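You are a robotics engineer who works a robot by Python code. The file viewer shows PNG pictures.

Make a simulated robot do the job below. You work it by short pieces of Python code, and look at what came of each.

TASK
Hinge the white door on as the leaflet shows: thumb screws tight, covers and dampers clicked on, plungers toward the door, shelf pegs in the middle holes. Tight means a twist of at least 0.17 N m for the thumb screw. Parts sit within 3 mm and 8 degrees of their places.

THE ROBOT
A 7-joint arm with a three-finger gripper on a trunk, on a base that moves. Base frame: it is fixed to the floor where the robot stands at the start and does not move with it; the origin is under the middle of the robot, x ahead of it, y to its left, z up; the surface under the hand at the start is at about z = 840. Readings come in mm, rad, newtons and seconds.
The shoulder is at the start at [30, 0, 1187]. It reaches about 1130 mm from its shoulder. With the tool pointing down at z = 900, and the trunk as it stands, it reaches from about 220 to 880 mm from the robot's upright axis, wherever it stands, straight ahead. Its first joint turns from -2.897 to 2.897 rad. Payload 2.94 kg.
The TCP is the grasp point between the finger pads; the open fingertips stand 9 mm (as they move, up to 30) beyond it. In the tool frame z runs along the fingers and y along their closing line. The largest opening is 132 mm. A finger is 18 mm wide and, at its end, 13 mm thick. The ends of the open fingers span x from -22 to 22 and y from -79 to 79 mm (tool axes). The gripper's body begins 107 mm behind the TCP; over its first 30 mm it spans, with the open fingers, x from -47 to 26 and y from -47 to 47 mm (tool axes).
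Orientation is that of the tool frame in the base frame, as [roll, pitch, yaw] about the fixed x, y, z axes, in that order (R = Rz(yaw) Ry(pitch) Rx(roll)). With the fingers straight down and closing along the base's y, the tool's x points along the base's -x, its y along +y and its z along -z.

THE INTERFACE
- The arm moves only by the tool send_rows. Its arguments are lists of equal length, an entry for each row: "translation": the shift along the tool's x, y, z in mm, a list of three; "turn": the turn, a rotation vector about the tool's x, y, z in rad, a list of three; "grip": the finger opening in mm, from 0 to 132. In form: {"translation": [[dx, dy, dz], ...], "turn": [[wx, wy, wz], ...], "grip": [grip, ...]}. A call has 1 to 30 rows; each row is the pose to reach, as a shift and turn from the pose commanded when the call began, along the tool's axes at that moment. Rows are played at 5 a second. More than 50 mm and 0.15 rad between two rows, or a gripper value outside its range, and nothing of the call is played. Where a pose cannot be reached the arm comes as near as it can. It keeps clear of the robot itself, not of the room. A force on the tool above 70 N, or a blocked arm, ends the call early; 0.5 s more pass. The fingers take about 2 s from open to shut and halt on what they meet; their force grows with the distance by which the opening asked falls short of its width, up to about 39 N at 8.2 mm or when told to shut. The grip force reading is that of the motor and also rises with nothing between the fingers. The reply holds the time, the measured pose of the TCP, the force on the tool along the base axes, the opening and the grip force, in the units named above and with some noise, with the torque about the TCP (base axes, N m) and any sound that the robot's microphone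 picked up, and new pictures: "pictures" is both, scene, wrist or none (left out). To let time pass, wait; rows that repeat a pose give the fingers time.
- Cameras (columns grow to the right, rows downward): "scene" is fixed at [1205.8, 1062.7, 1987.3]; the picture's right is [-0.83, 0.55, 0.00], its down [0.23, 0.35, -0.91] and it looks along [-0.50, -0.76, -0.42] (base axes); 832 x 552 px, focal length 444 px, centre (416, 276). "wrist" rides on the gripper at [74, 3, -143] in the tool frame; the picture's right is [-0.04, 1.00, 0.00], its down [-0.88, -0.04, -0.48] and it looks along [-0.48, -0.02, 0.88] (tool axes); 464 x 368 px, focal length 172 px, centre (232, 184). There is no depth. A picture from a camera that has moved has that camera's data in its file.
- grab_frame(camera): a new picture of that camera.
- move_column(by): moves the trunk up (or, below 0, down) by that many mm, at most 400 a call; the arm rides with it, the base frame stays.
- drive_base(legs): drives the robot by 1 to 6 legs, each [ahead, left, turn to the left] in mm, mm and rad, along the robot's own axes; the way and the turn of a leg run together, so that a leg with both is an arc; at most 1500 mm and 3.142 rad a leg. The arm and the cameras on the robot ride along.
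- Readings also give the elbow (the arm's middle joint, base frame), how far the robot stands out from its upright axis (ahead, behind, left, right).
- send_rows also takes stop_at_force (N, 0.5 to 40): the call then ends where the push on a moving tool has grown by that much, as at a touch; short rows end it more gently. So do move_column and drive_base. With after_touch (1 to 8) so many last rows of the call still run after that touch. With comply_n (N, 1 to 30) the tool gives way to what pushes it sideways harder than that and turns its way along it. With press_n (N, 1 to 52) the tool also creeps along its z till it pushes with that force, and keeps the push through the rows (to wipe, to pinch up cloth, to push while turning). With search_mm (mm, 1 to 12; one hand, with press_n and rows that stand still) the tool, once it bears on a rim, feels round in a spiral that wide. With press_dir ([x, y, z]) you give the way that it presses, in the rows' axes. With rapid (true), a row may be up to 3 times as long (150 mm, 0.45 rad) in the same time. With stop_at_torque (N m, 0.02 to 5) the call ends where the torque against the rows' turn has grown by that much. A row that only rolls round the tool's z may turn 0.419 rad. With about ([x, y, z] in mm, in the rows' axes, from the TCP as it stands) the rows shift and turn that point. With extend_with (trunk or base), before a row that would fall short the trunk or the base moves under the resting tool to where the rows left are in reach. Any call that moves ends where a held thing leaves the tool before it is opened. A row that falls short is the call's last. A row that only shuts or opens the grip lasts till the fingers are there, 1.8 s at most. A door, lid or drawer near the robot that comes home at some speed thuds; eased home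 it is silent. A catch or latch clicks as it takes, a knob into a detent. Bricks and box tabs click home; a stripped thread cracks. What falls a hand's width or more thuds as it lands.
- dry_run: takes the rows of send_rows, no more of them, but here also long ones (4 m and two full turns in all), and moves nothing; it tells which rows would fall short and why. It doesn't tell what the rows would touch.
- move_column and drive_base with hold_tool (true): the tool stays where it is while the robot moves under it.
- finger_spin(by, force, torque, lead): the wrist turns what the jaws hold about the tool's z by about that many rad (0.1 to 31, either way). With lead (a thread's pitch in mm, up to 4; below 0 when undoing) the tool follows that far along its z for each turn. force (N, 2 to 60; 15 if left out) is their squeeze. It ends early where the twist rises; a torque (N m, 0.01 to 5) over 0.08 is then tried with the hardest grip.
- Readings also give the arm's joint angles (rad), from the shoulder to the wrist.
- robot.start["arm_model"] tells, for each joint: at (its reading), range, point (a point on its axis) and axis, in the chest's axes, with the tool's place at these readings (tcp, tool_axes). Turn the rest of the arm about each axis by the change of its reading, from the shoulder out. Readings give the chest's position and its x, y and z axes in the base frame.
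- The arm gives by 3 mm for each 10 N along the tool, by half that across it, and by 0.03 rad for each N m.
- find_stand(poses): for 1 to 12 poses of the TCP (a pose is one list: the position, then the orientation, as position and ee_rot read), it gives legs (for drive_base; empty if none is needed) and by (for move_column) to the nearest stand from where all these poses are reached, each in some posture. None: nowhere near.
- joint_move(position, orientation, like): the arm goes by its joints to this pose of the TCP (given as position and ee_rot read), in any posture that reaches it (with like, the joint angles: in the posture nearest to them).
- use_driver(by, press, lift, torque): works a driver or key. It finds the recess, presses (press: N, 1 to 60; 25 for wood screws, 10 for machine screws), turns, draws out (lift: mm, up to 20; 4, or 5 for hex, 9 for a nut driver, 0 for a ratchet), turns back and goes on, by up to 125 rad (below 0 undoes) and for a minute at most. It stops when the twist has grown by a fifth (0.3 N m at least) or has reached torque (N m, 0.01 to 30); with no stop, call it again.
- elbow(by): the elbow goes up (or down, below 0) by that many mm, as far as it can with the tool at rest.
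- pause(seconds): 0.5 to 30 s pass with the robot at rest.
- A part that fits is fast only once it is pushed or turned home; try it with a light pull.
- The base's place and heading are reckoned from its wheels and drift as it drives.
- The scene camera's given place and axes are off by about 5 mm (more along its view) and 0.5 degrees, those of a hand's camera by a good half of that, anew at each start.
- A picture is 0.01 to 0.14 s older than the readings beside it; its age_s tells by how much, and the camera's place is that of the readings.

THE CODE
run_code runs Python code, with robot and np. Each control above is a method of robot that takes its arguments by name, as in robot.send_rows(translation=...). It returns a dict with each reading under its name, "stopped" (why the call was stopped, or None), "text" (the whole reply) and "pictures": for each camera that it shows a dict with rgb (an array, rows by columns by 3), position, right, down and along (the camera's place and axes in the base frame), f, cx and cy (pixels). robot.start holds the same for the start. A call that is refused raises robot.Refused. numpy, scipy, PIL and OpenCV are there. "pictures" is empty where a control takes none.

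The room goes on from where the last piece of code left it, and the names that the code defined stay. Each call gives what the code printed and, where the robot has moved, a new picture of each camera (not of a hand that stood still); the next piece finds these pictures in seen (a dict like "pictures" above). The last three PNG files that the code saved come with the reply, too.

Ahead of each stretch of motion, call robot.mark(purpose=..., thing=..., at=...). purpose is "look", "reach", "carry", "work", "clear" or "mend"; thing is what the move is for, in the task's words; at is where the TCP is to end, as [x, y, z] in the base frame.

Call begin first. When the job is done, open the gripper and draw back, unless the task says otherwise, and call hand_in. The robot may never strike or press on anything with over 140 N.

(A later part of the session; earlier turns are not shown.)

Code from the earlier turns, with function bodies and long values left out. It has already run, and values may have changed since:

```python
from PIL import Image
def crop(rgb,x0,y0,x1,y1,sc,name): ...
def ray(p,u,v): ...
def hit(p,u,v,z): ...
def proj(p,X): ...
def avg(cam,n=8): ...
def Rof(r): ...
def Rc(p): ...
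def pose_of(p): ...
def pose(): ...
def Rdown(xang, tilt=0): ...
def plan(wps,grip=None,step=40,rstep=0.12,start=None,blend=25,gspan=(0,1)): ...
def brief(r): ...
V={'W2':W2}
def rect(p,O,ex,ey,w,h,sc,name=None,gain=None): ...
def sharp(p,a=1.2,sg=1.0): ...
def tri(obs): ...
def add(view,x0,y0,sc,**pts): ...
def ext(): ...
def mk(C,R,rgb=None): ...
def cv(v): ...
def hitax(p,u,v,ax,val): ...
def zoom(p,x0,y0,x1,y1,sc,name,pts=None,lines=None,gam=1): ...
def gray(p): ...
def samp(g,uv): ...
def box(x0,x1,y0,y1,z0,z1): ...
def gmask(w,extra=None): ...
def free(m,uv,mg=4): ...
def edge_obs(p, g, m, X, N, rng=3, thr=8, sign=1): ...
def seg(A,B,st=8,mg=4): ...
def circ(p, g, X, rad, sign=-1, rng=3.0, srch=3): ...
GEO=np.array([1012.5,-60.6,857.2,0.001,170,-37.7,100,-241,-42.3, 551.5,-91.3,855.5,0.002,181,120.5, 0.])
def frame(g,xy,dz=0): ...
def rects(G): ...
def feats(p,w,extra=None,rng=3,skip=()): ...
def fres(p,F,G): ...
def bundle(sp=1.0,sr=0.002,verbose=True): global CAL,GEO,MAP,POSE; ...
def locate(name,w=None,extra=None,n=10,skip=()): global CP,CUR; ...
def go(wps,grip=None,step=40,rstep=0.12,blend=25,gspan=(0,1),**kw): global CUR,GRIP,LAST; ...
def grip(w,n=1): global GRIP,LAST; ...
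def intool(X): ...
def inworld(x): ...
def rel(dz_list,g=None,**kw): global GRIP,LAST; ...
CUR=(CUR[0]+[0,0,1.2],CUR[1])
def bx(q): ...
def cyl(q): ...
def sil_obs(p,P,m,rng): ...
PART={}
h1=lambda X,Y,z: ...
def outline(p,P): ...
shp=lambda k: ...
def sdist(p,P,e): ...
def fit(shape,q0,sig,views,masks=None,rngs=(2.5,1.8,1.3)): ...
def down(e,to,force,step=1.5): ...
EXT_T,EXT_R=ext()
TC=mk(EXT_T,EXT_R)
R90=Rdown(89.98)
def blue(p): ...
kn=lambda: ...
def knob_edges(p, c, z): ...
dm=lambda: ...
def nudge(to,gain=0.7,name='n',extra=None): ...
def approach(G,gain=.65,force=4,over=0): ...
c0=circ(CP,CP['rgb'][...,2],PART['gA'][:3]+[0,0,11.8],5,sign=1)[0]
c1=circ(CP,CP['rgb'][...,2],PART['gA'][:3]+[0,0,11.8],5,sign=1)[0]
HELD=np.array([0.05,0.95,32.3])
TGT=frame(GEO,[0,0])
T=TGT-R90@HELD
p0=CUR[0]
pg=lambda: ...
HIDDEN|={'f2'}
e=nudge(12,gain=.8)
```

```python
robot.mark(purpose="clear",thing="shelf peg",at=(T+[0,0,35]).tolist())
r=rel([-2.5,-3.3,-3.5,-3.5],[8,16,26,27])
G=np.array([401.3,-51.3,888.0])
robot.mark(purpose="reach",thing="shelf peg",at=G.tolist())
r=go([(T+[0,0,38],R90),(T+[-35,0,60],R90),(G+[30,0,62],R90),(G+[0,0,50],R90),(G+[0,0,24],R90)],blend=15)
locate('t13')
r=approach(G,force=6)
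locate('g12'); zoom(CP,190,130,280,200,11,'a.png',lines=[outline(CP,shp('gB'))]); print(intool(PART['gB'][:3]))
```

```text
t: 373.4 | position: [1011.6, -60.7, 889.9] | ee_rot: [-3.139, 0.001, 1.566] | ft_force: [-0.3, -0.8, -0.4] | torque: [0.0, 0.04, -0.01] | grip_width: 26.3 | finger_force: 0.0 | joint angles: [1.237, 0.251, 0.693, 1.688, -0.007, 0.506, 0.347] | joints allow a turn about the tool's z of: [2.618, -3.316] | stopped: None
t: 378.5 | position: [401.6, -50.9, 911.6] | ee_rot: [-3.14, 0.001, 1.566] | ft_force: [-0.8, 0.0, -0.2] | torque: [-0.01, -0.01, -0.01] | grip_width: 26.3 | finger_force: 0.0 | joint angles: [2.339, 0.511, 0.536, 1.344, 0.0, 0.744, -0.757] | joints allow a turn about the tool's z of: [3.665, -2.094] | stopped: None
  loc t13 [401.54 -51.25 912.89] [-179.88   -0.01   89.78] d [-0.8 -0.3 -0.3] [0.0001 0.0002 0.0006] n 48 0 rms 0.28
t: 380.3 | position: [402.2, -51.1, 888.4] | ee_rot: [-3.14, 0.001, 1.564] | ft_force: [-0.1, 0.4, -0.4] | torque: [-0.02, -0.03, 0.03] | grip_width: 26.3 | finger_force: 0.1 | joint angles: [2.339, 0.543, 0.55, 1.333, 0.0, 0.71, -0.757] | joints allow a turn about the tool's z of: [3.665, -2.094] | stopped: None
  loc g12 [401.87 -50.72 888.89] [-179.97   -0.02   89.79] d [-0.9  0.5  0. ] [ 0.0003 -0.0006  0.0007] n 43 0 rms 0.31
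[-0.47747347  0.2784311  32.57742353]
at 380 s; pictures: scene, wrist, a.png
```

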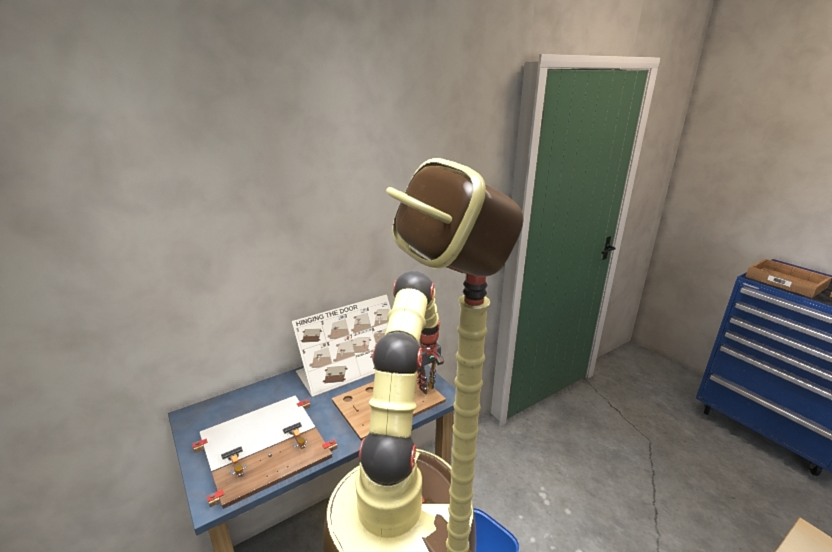

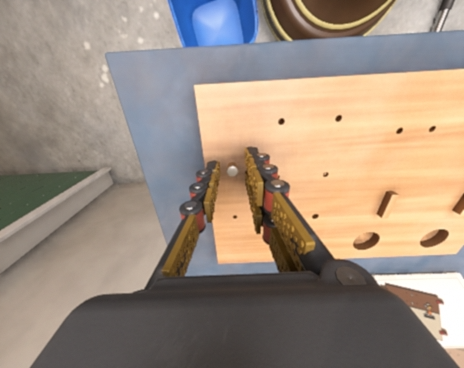

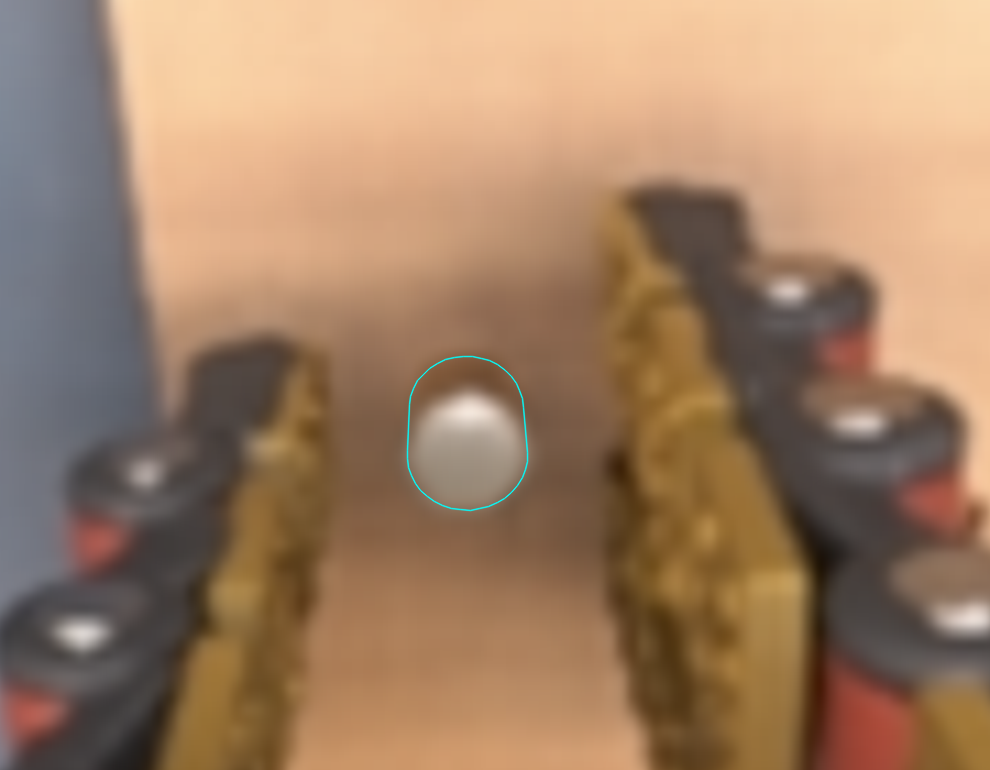

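```python
r=grip(5)
locate('g12c'); print(intool(PART['gB'][:3]))
HELD=np.array([0.15,1.1,intool(PART['gB'][:3])[2]-.3])
TGT=frame(GEO,[0,72]); T=TGT-R90@HELD; print(T)
robot.mark(purpose="carry",thing="shelf peg",at=T.tolist())
p0=CUR[0]
r=go([(p0+[0,0,14],None)],step=6)
r=go([(p0+[10,0,62],R90),(T+[-25,0,58],R90),(T+[0,0,45],R90),(T+[0,0,19],R90)],blend=15)
HIDDEN|={'n2'}
locate('h12'); print(inworld(HELD)-TGT)
zoom(CP,190,130,280,200,11,'a.png',gam=.7,pts=[TGT],lines=[outline(CP,pg())]);
```

```text
t: 381.9 | position: [402.8, -51.1, 888.8] | ee_rot: [3.139, -0.001, 1.568] | ft_force: [1.4, 0.0, 2.2] | mean force: [0.16, -0.05, 1.03] | torque: [0.02, -0.05, -0.02] | grip_width: 10.1 | finger_force: 22.0 | joint angles: [2.339, 0.548, 0.546, 1.328, 0.0, 0.717, -0.757] | joints allow a turn about the tool's z of: [3.665, -2.094] | stopped: None
  loc g12c [401.27 -51.07 889.03] [179.91  -0.11  89.77] d [-1.2 -0.3  0.2] [-0.0001 -0.0006  0.0006] n 39 0 rms 0.31
[-0.1697674   0.805246   32.71494538]
[1011.42292295   10.82777156  890.81681094]
t: 383.0 | position: [402.8, -50.6, 901.9] | ee_rot: [3.14, 0.0, 1.568] | ft_force: [-1.0, 0.0, -0.5] | torque: [-0.03, 0.01, 0.01] | grip_width: 10.1 | finger_force: 21.5 | joint angles: [2.337, 0.527, 0.539, 1.337, 0.0, 0.733, -0.757] | joints allow a turn about the tool's z of: [3.665, -2.094] | stopped: None
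t: 387.9 | position: [1012.3, 13.4, 907.1] | ee_rot: [-3.141, -0.001, 1.574] | ft_force: [-0.4, -0.1, 0.7] | torque: [0.04, 0.04, -0.02] | grip_width: 10.1 | finger_force: 20.7 | joint angles: [1.182, 0.089, 0.738, 1.864, -0.002, 0.449, 0.393] | joints allow a turn about the tool's z of: [2.618, -3.316] | stopped: None
  loc h12 [1011.78   13.31  907.29] [-179.91   -0.11   90.23] d [-0.5 -0.5 -0.7] [0.0008 0.0006 0.0003] n 87 0 rms 0.46
[ 0.30826641  2.55017672 16.47535056]
at 388 s; pictures: scene, wrist, a.png
```

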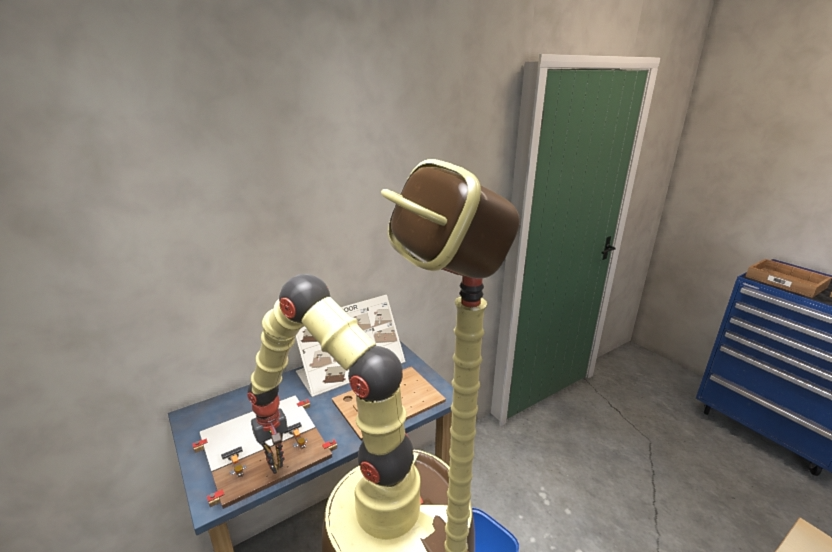

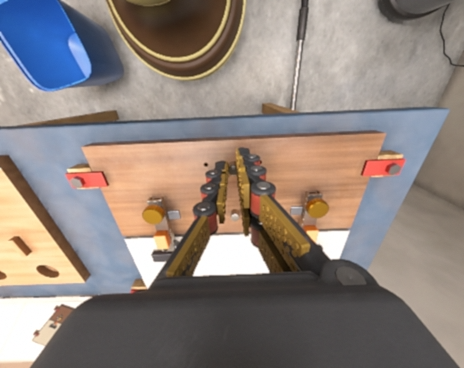

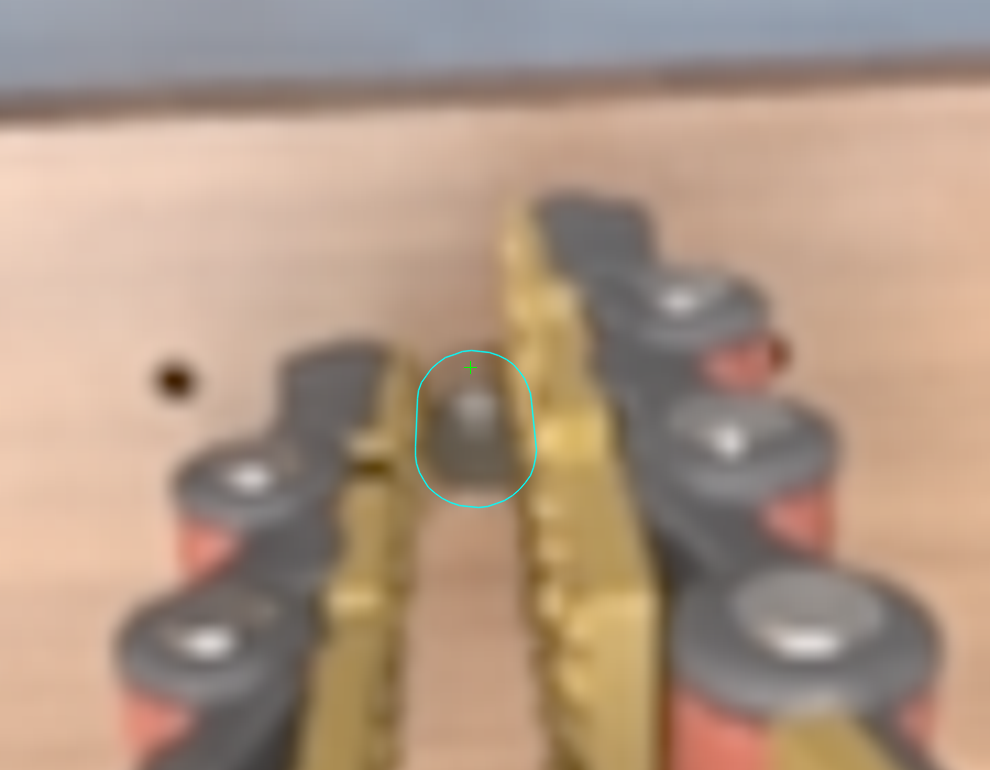

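```python
X=frame(GEO,[-32,72]); print(circ(CP,gray(CP),X,2.5)[0]-X)
e=nudge(12,gain=.8); print(circ(CP,gray(CP),X,2.5)[0]-X)
Image.fromarray(np.hstack([zoom(mk(EXT_T,EXT_R,V[v]['rgb']),218,150,248,190,11,None,gam=.7,lines=[outline(TC,cyl(np.r_[HELD,11.4,-11.8]))]) for v in ['g11c','h11','g12c','h12','n']])).save('a.png')
```

```text
[ 0.00924495 -0.19154769  0.        ]
t: 388.9 | position: [1012.0, 11.0, 902.7] | ee_rot: [-3.141, -0.001, 1.574] | ft_force: [0.5, 0.0, 0.4] | torque: [0.0, -0.02, 0.02] | grip_width: 10.1 | finger_force: 21.0 | joint angles: [1.185, 0.099, 0.74, 1.857, -0.002, 0.443, 0.389] | joints allow a turn about the tool's z of: [2.618, -3.316] | stopped: None
  loc n [1011.25   10.79  903.22] [-179.92   -0.1    90.25] d [-0.7  1.1  0.2] [ 0.0012 -0.0006  0.001 ] n 86 0 rms 0.44
  err [-0.22  0.03 12.4 ]
[-0.07296237 -0.16532369  0.        ]
at 389 s; pictures: scene, wrist, a.png
```

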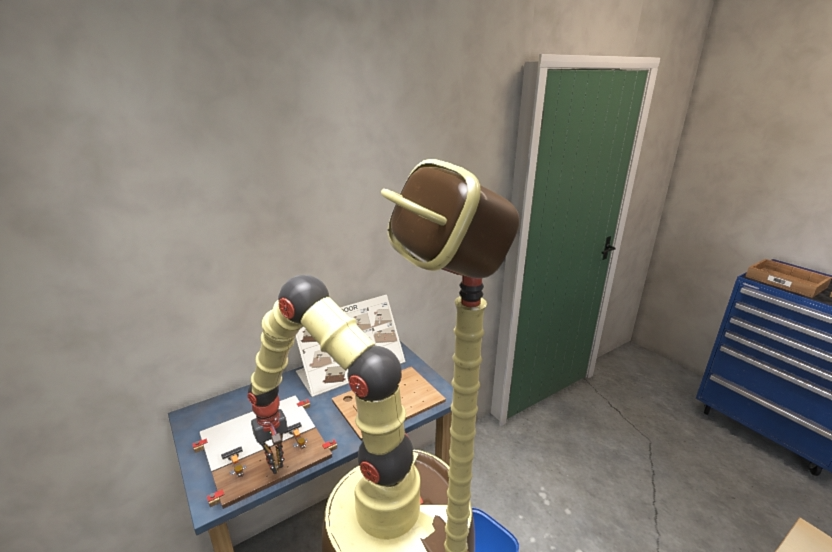

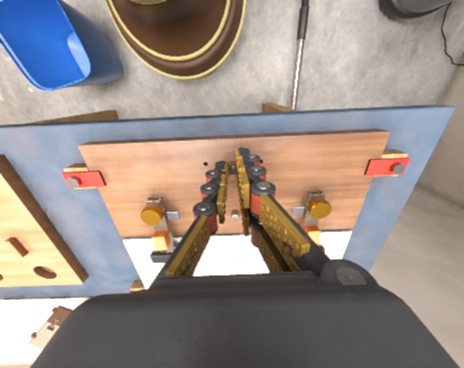

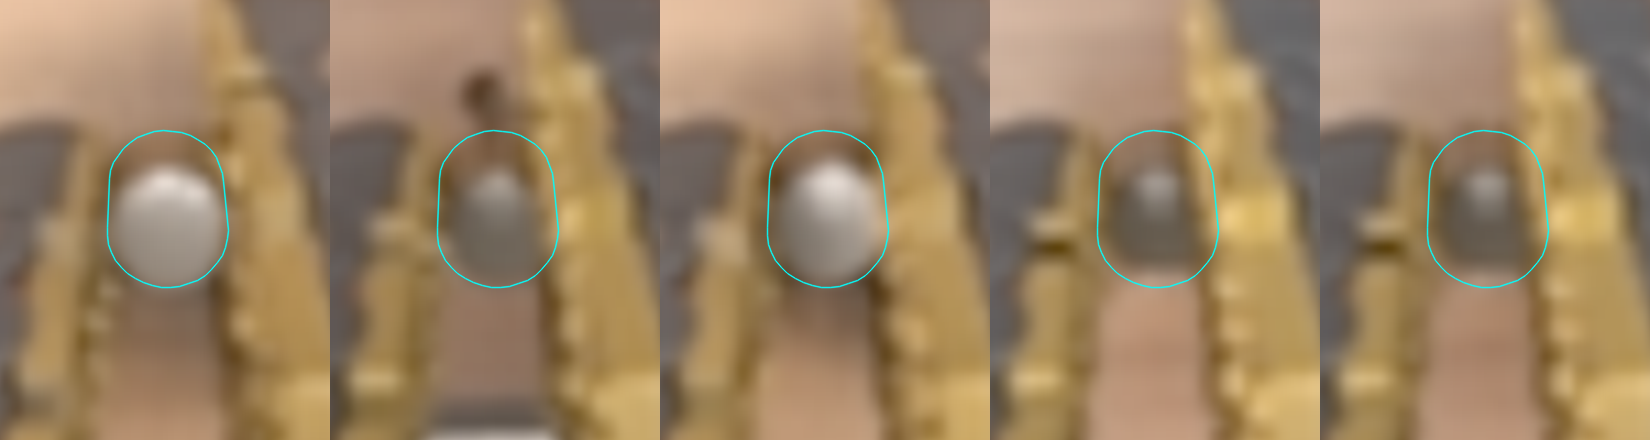

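```python
r=down(e*[.8,.8,1]+[0,.1,0],-4,9,step=2)
locate('h12b'); print(inworld(HELD)-TGT)
zoom(CP,190,130,280,200,11,'a.png',gam=.7,pts=[TGT],lines=[outline(CP,pg())]);
```

```text
t: 391.5 | position: [1012.2, 9.8, 890.2] | ee_rot: [-3.141, -0.003, 1.574] | ft_force: [-0.4, 1.1, 2.3] | torque: [0.0, -0.01, 0.01] | grip_width: 10.1 | finger_force: 21.7 | joint angles: [1.185, 0.122, 0.752, 1.843, -0.002, 0.422, 0.389] | joints allow a turn about the tool's z of: [2.618, -3.316] | stopped in row 10: the force on the tool changed by as much as was asked; the commanded pose now lies on the row's line, as far along as the tool got | stopped: stopped in row 10: the force on the tool changed by as much as was asked; the commanded pose now lies on the row's line, as far along as the tool got
  loc h12b [1011.16   10.36  891.1 ] [-179.92   -0.17   90.27] d [-0.4  0.5  0.7] [-0.0001 -0.0015  0.0001] n 82 0 rms 0.4
[-0.30466381 -0.36507022  0.2840034 ]
at 391 s; pictures: scene, wrist, a.png
```

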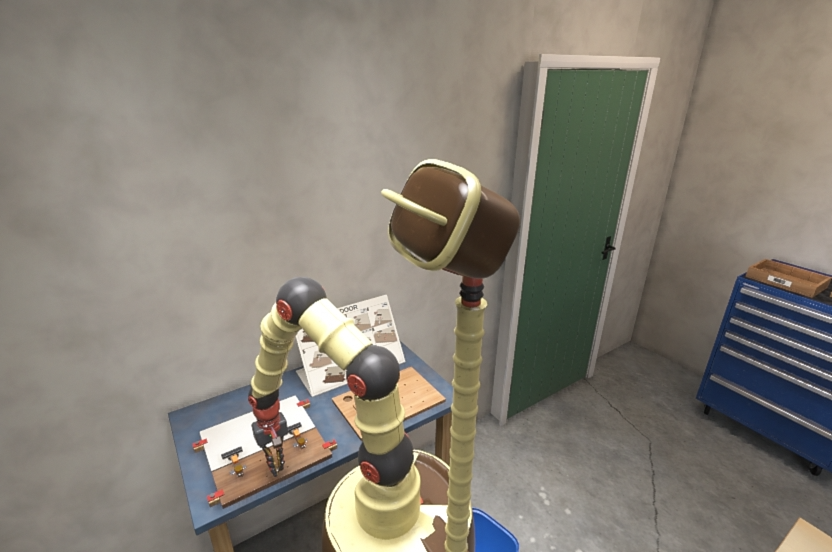

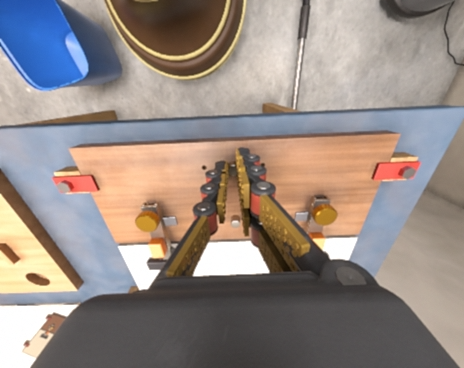

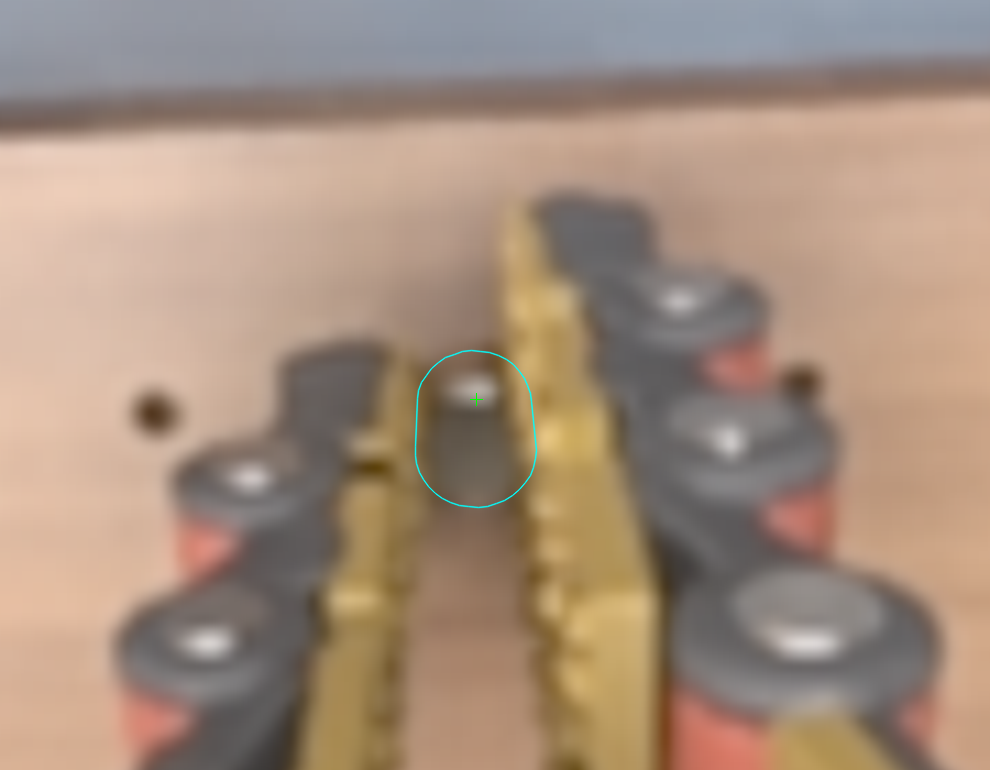

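```python
robot.mark(purpose="work",thing="shelf peg",at=T.tolist())
r=rel([2,3.2])
locate('h12c'); print(inworld(HELD)-TGT)
END=np.array([1012,-130,1010.])
robot.mark(purpose="clear",thing="shelf peg",at=END.tolist())
r=rel([-2.5,-3.6,-3.8,-3.8],[8,16,26,27])
r=go([(T+[0,0,50],R90),(END,R90)],grip=132,gspan=(.25,1),step=30,blend=20)
locate('end')
zoom(CP,110,0,350,170,6,'a.png')
rect(CP,frame(GEO,[185,-110]),[-1,0,0],[0,1,0],370,225,4,'b.png')
SE=avg('scene',10); zoom(SE,160,280,530,552,4,'c.png');
```

```text
t: 391.9 | position: [1012.6, 10.0, 890.2] | ee_rot: [-3.141, -0.001, 1.574] | ft_force: [-2.5, -0.7, 7.1] | torque: [0.04, 0.07, -0.02] | grip_width: 10.1 | finger_force: 21.1 | joint angles: [1.183, 0.122, 0.752, 1.845, -0.003, 0.421, 0.393] | joints allow a turn about the tool's z of: [2.618, -3.316] | stopped: None
  loc h12c [1011.57   10.59  891.02] [-179.93   -0.02   90.26] d [0.  0.1 0.3] [ 0.0016  0.0002 -0.0005] n 82 0 rms 0.41
[ 0.10500835 -0.22440944  0.20365723]
t: 393.0 | position: [1012.3, 10.0, 890.6] | ee_rot: [-3.136, -0.003, 1.576] | ft_force: [0.0, 0.1, -0.5] | torque: [-0.01, 0.01, 0.01] | grip_width: 26.2 | finger_force: 0.1 | joint angles: [1.183, 0.12, 0.752, 1.845, -0.009, 0.424, 0.396] | joints allow a turn about the tool's z of: [2.618, -3.316] | stopped: None
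t: 395.3 | position: [1011.9, -129.8, 1010.4] | ee_rot: [-3.139, 0.003, 1.569] | ft_force: [0.1, -0.3, 0.7] | torque: [0.01, -0.03, 0.0] | grip_width: 132.0 | finger_force: 0.1 | joint angles: [1.276, 0.225, 0.538, 1.571, -0.003, 0.801, 0.302] | joints allow a turn about the tool's z of: [2.618, -3.316] | stopped: None
  loc end [1012.14 -129.12 1011.21] [-179.86    0.16   90.06] d [-0.8  0.3  0.1] [-0.0001 -0.0006 -0.0003] n 136 4 rms 0.36
at 395 s; pictures: scene, wrist, a.png, b.png, c.png
```

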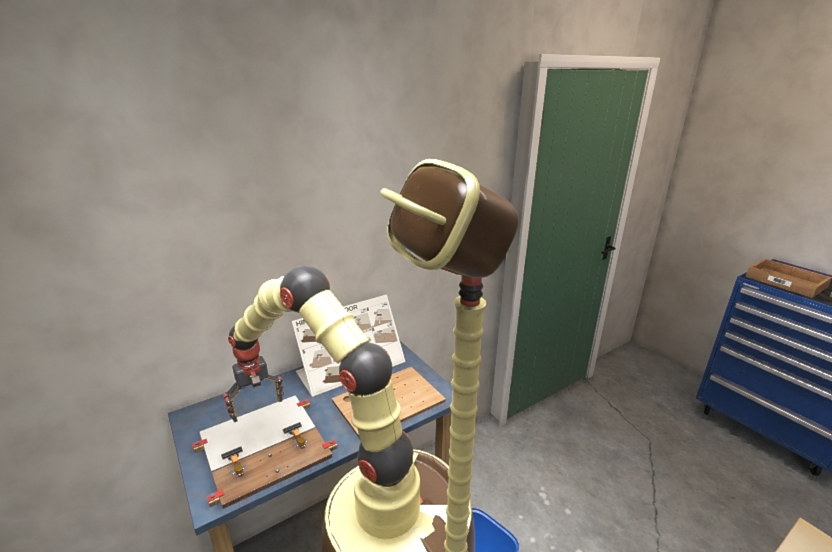

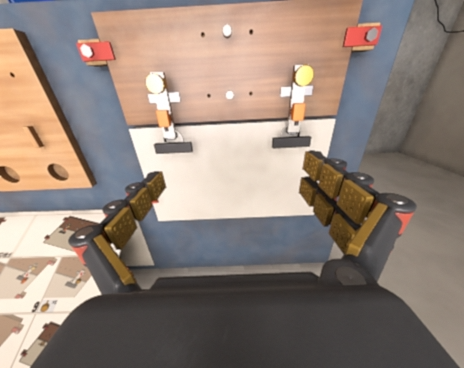

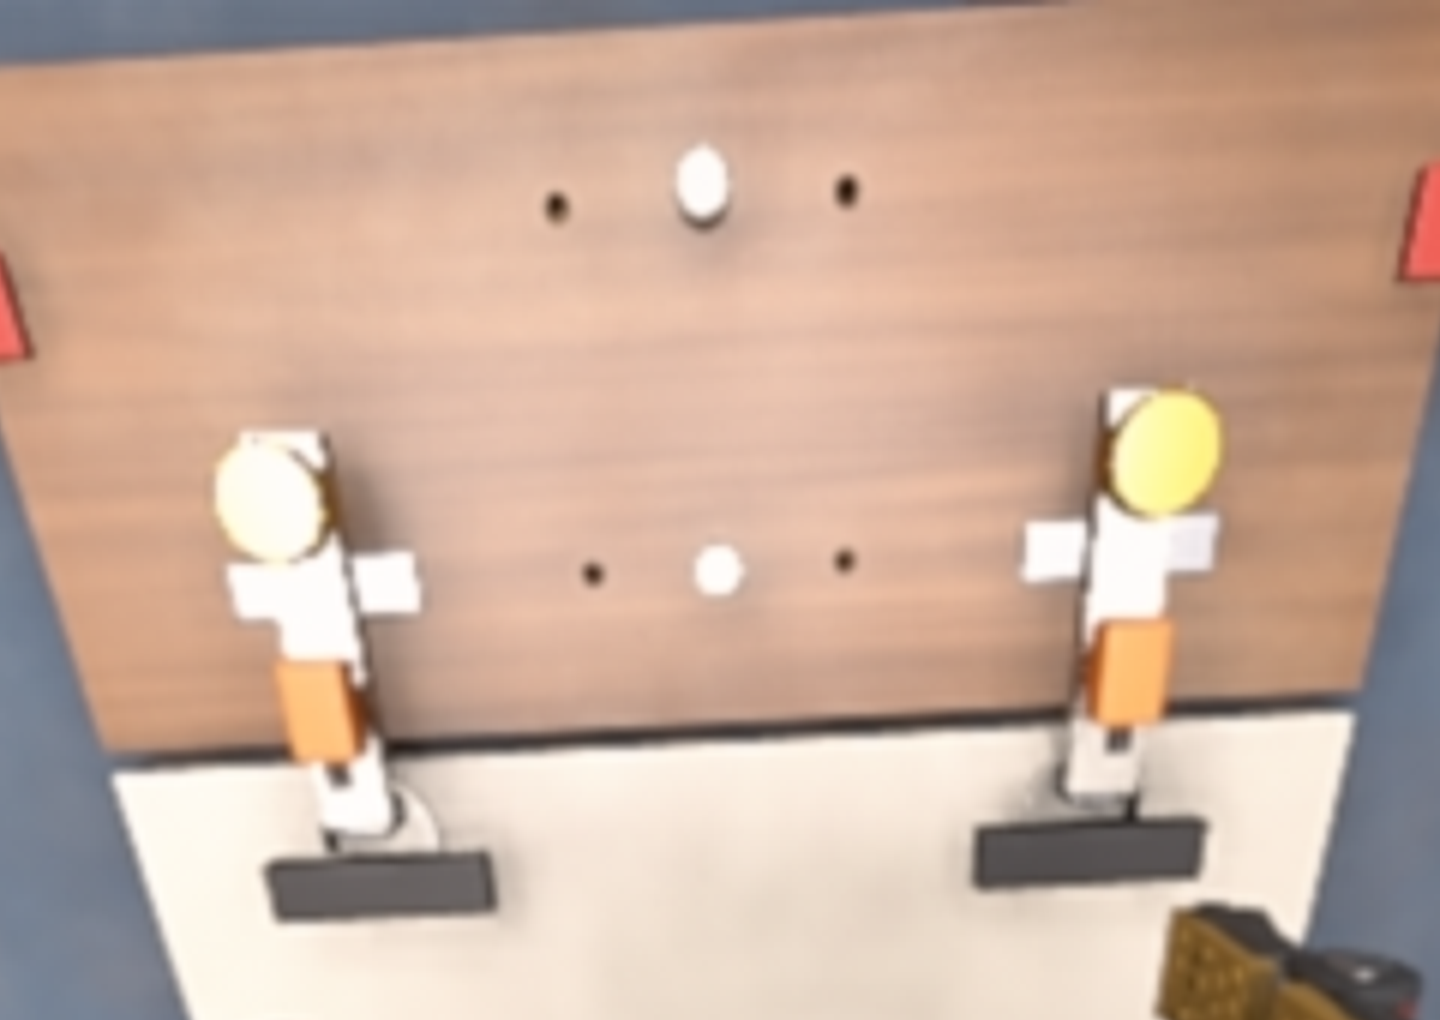

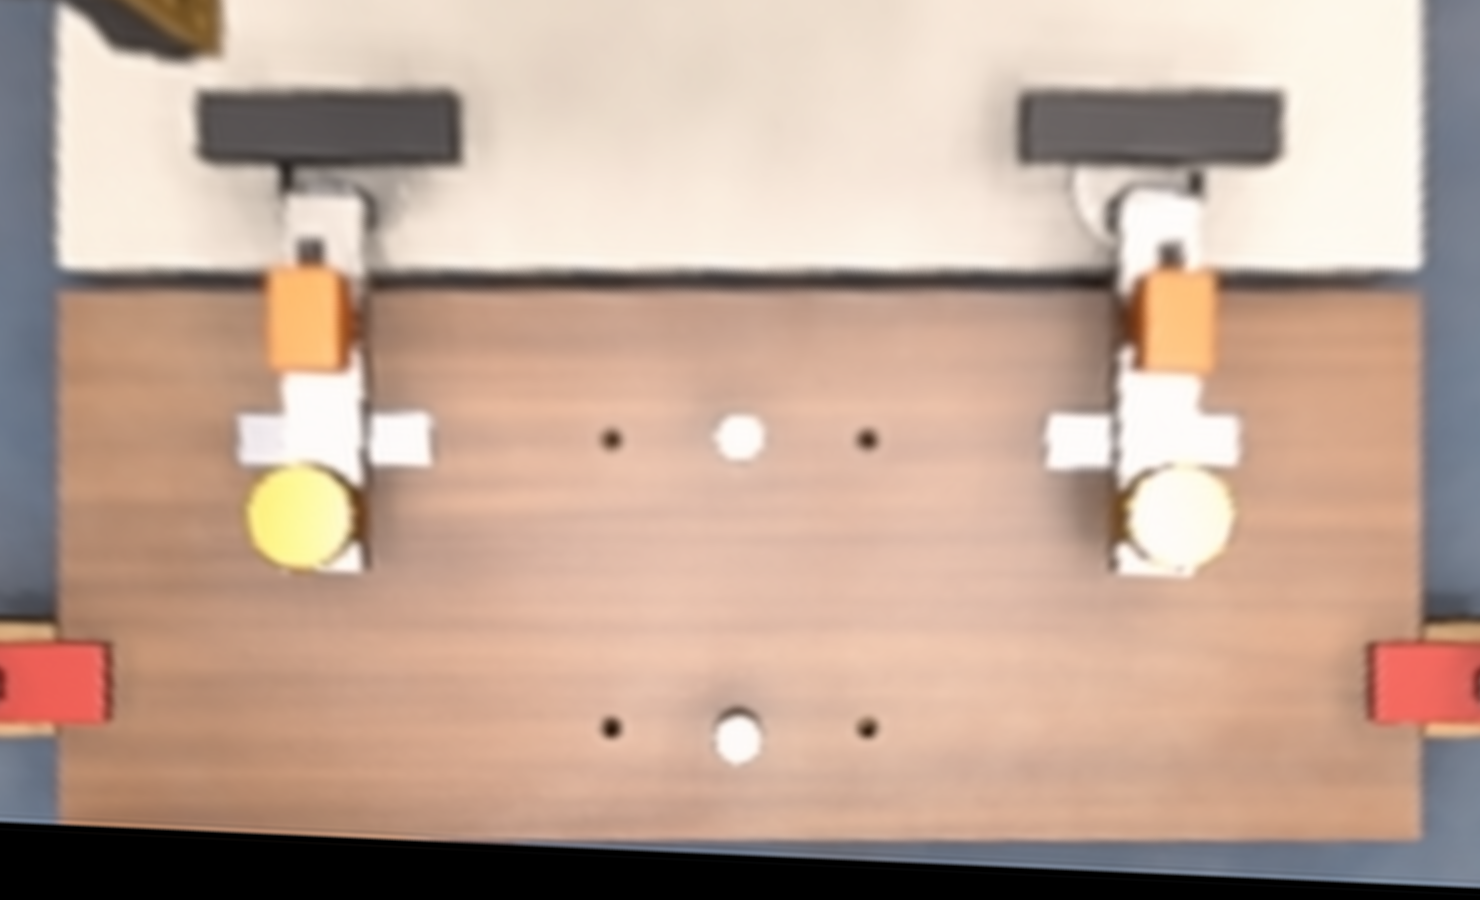

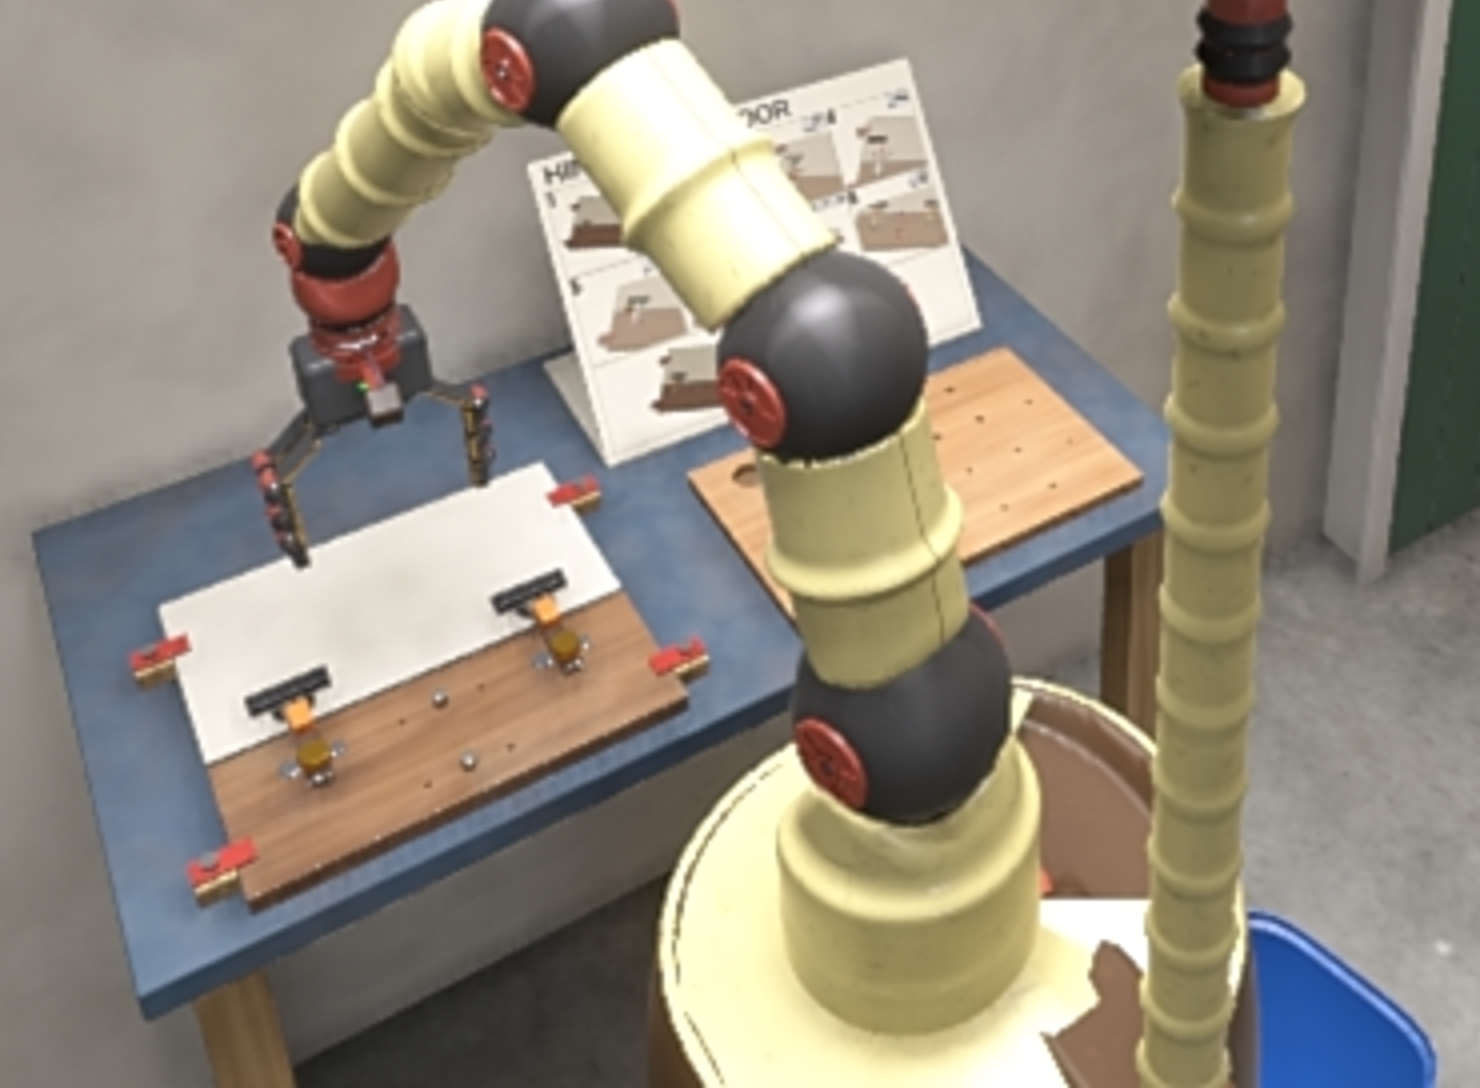

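Request:
hand_in()

```text
Handed in.
```

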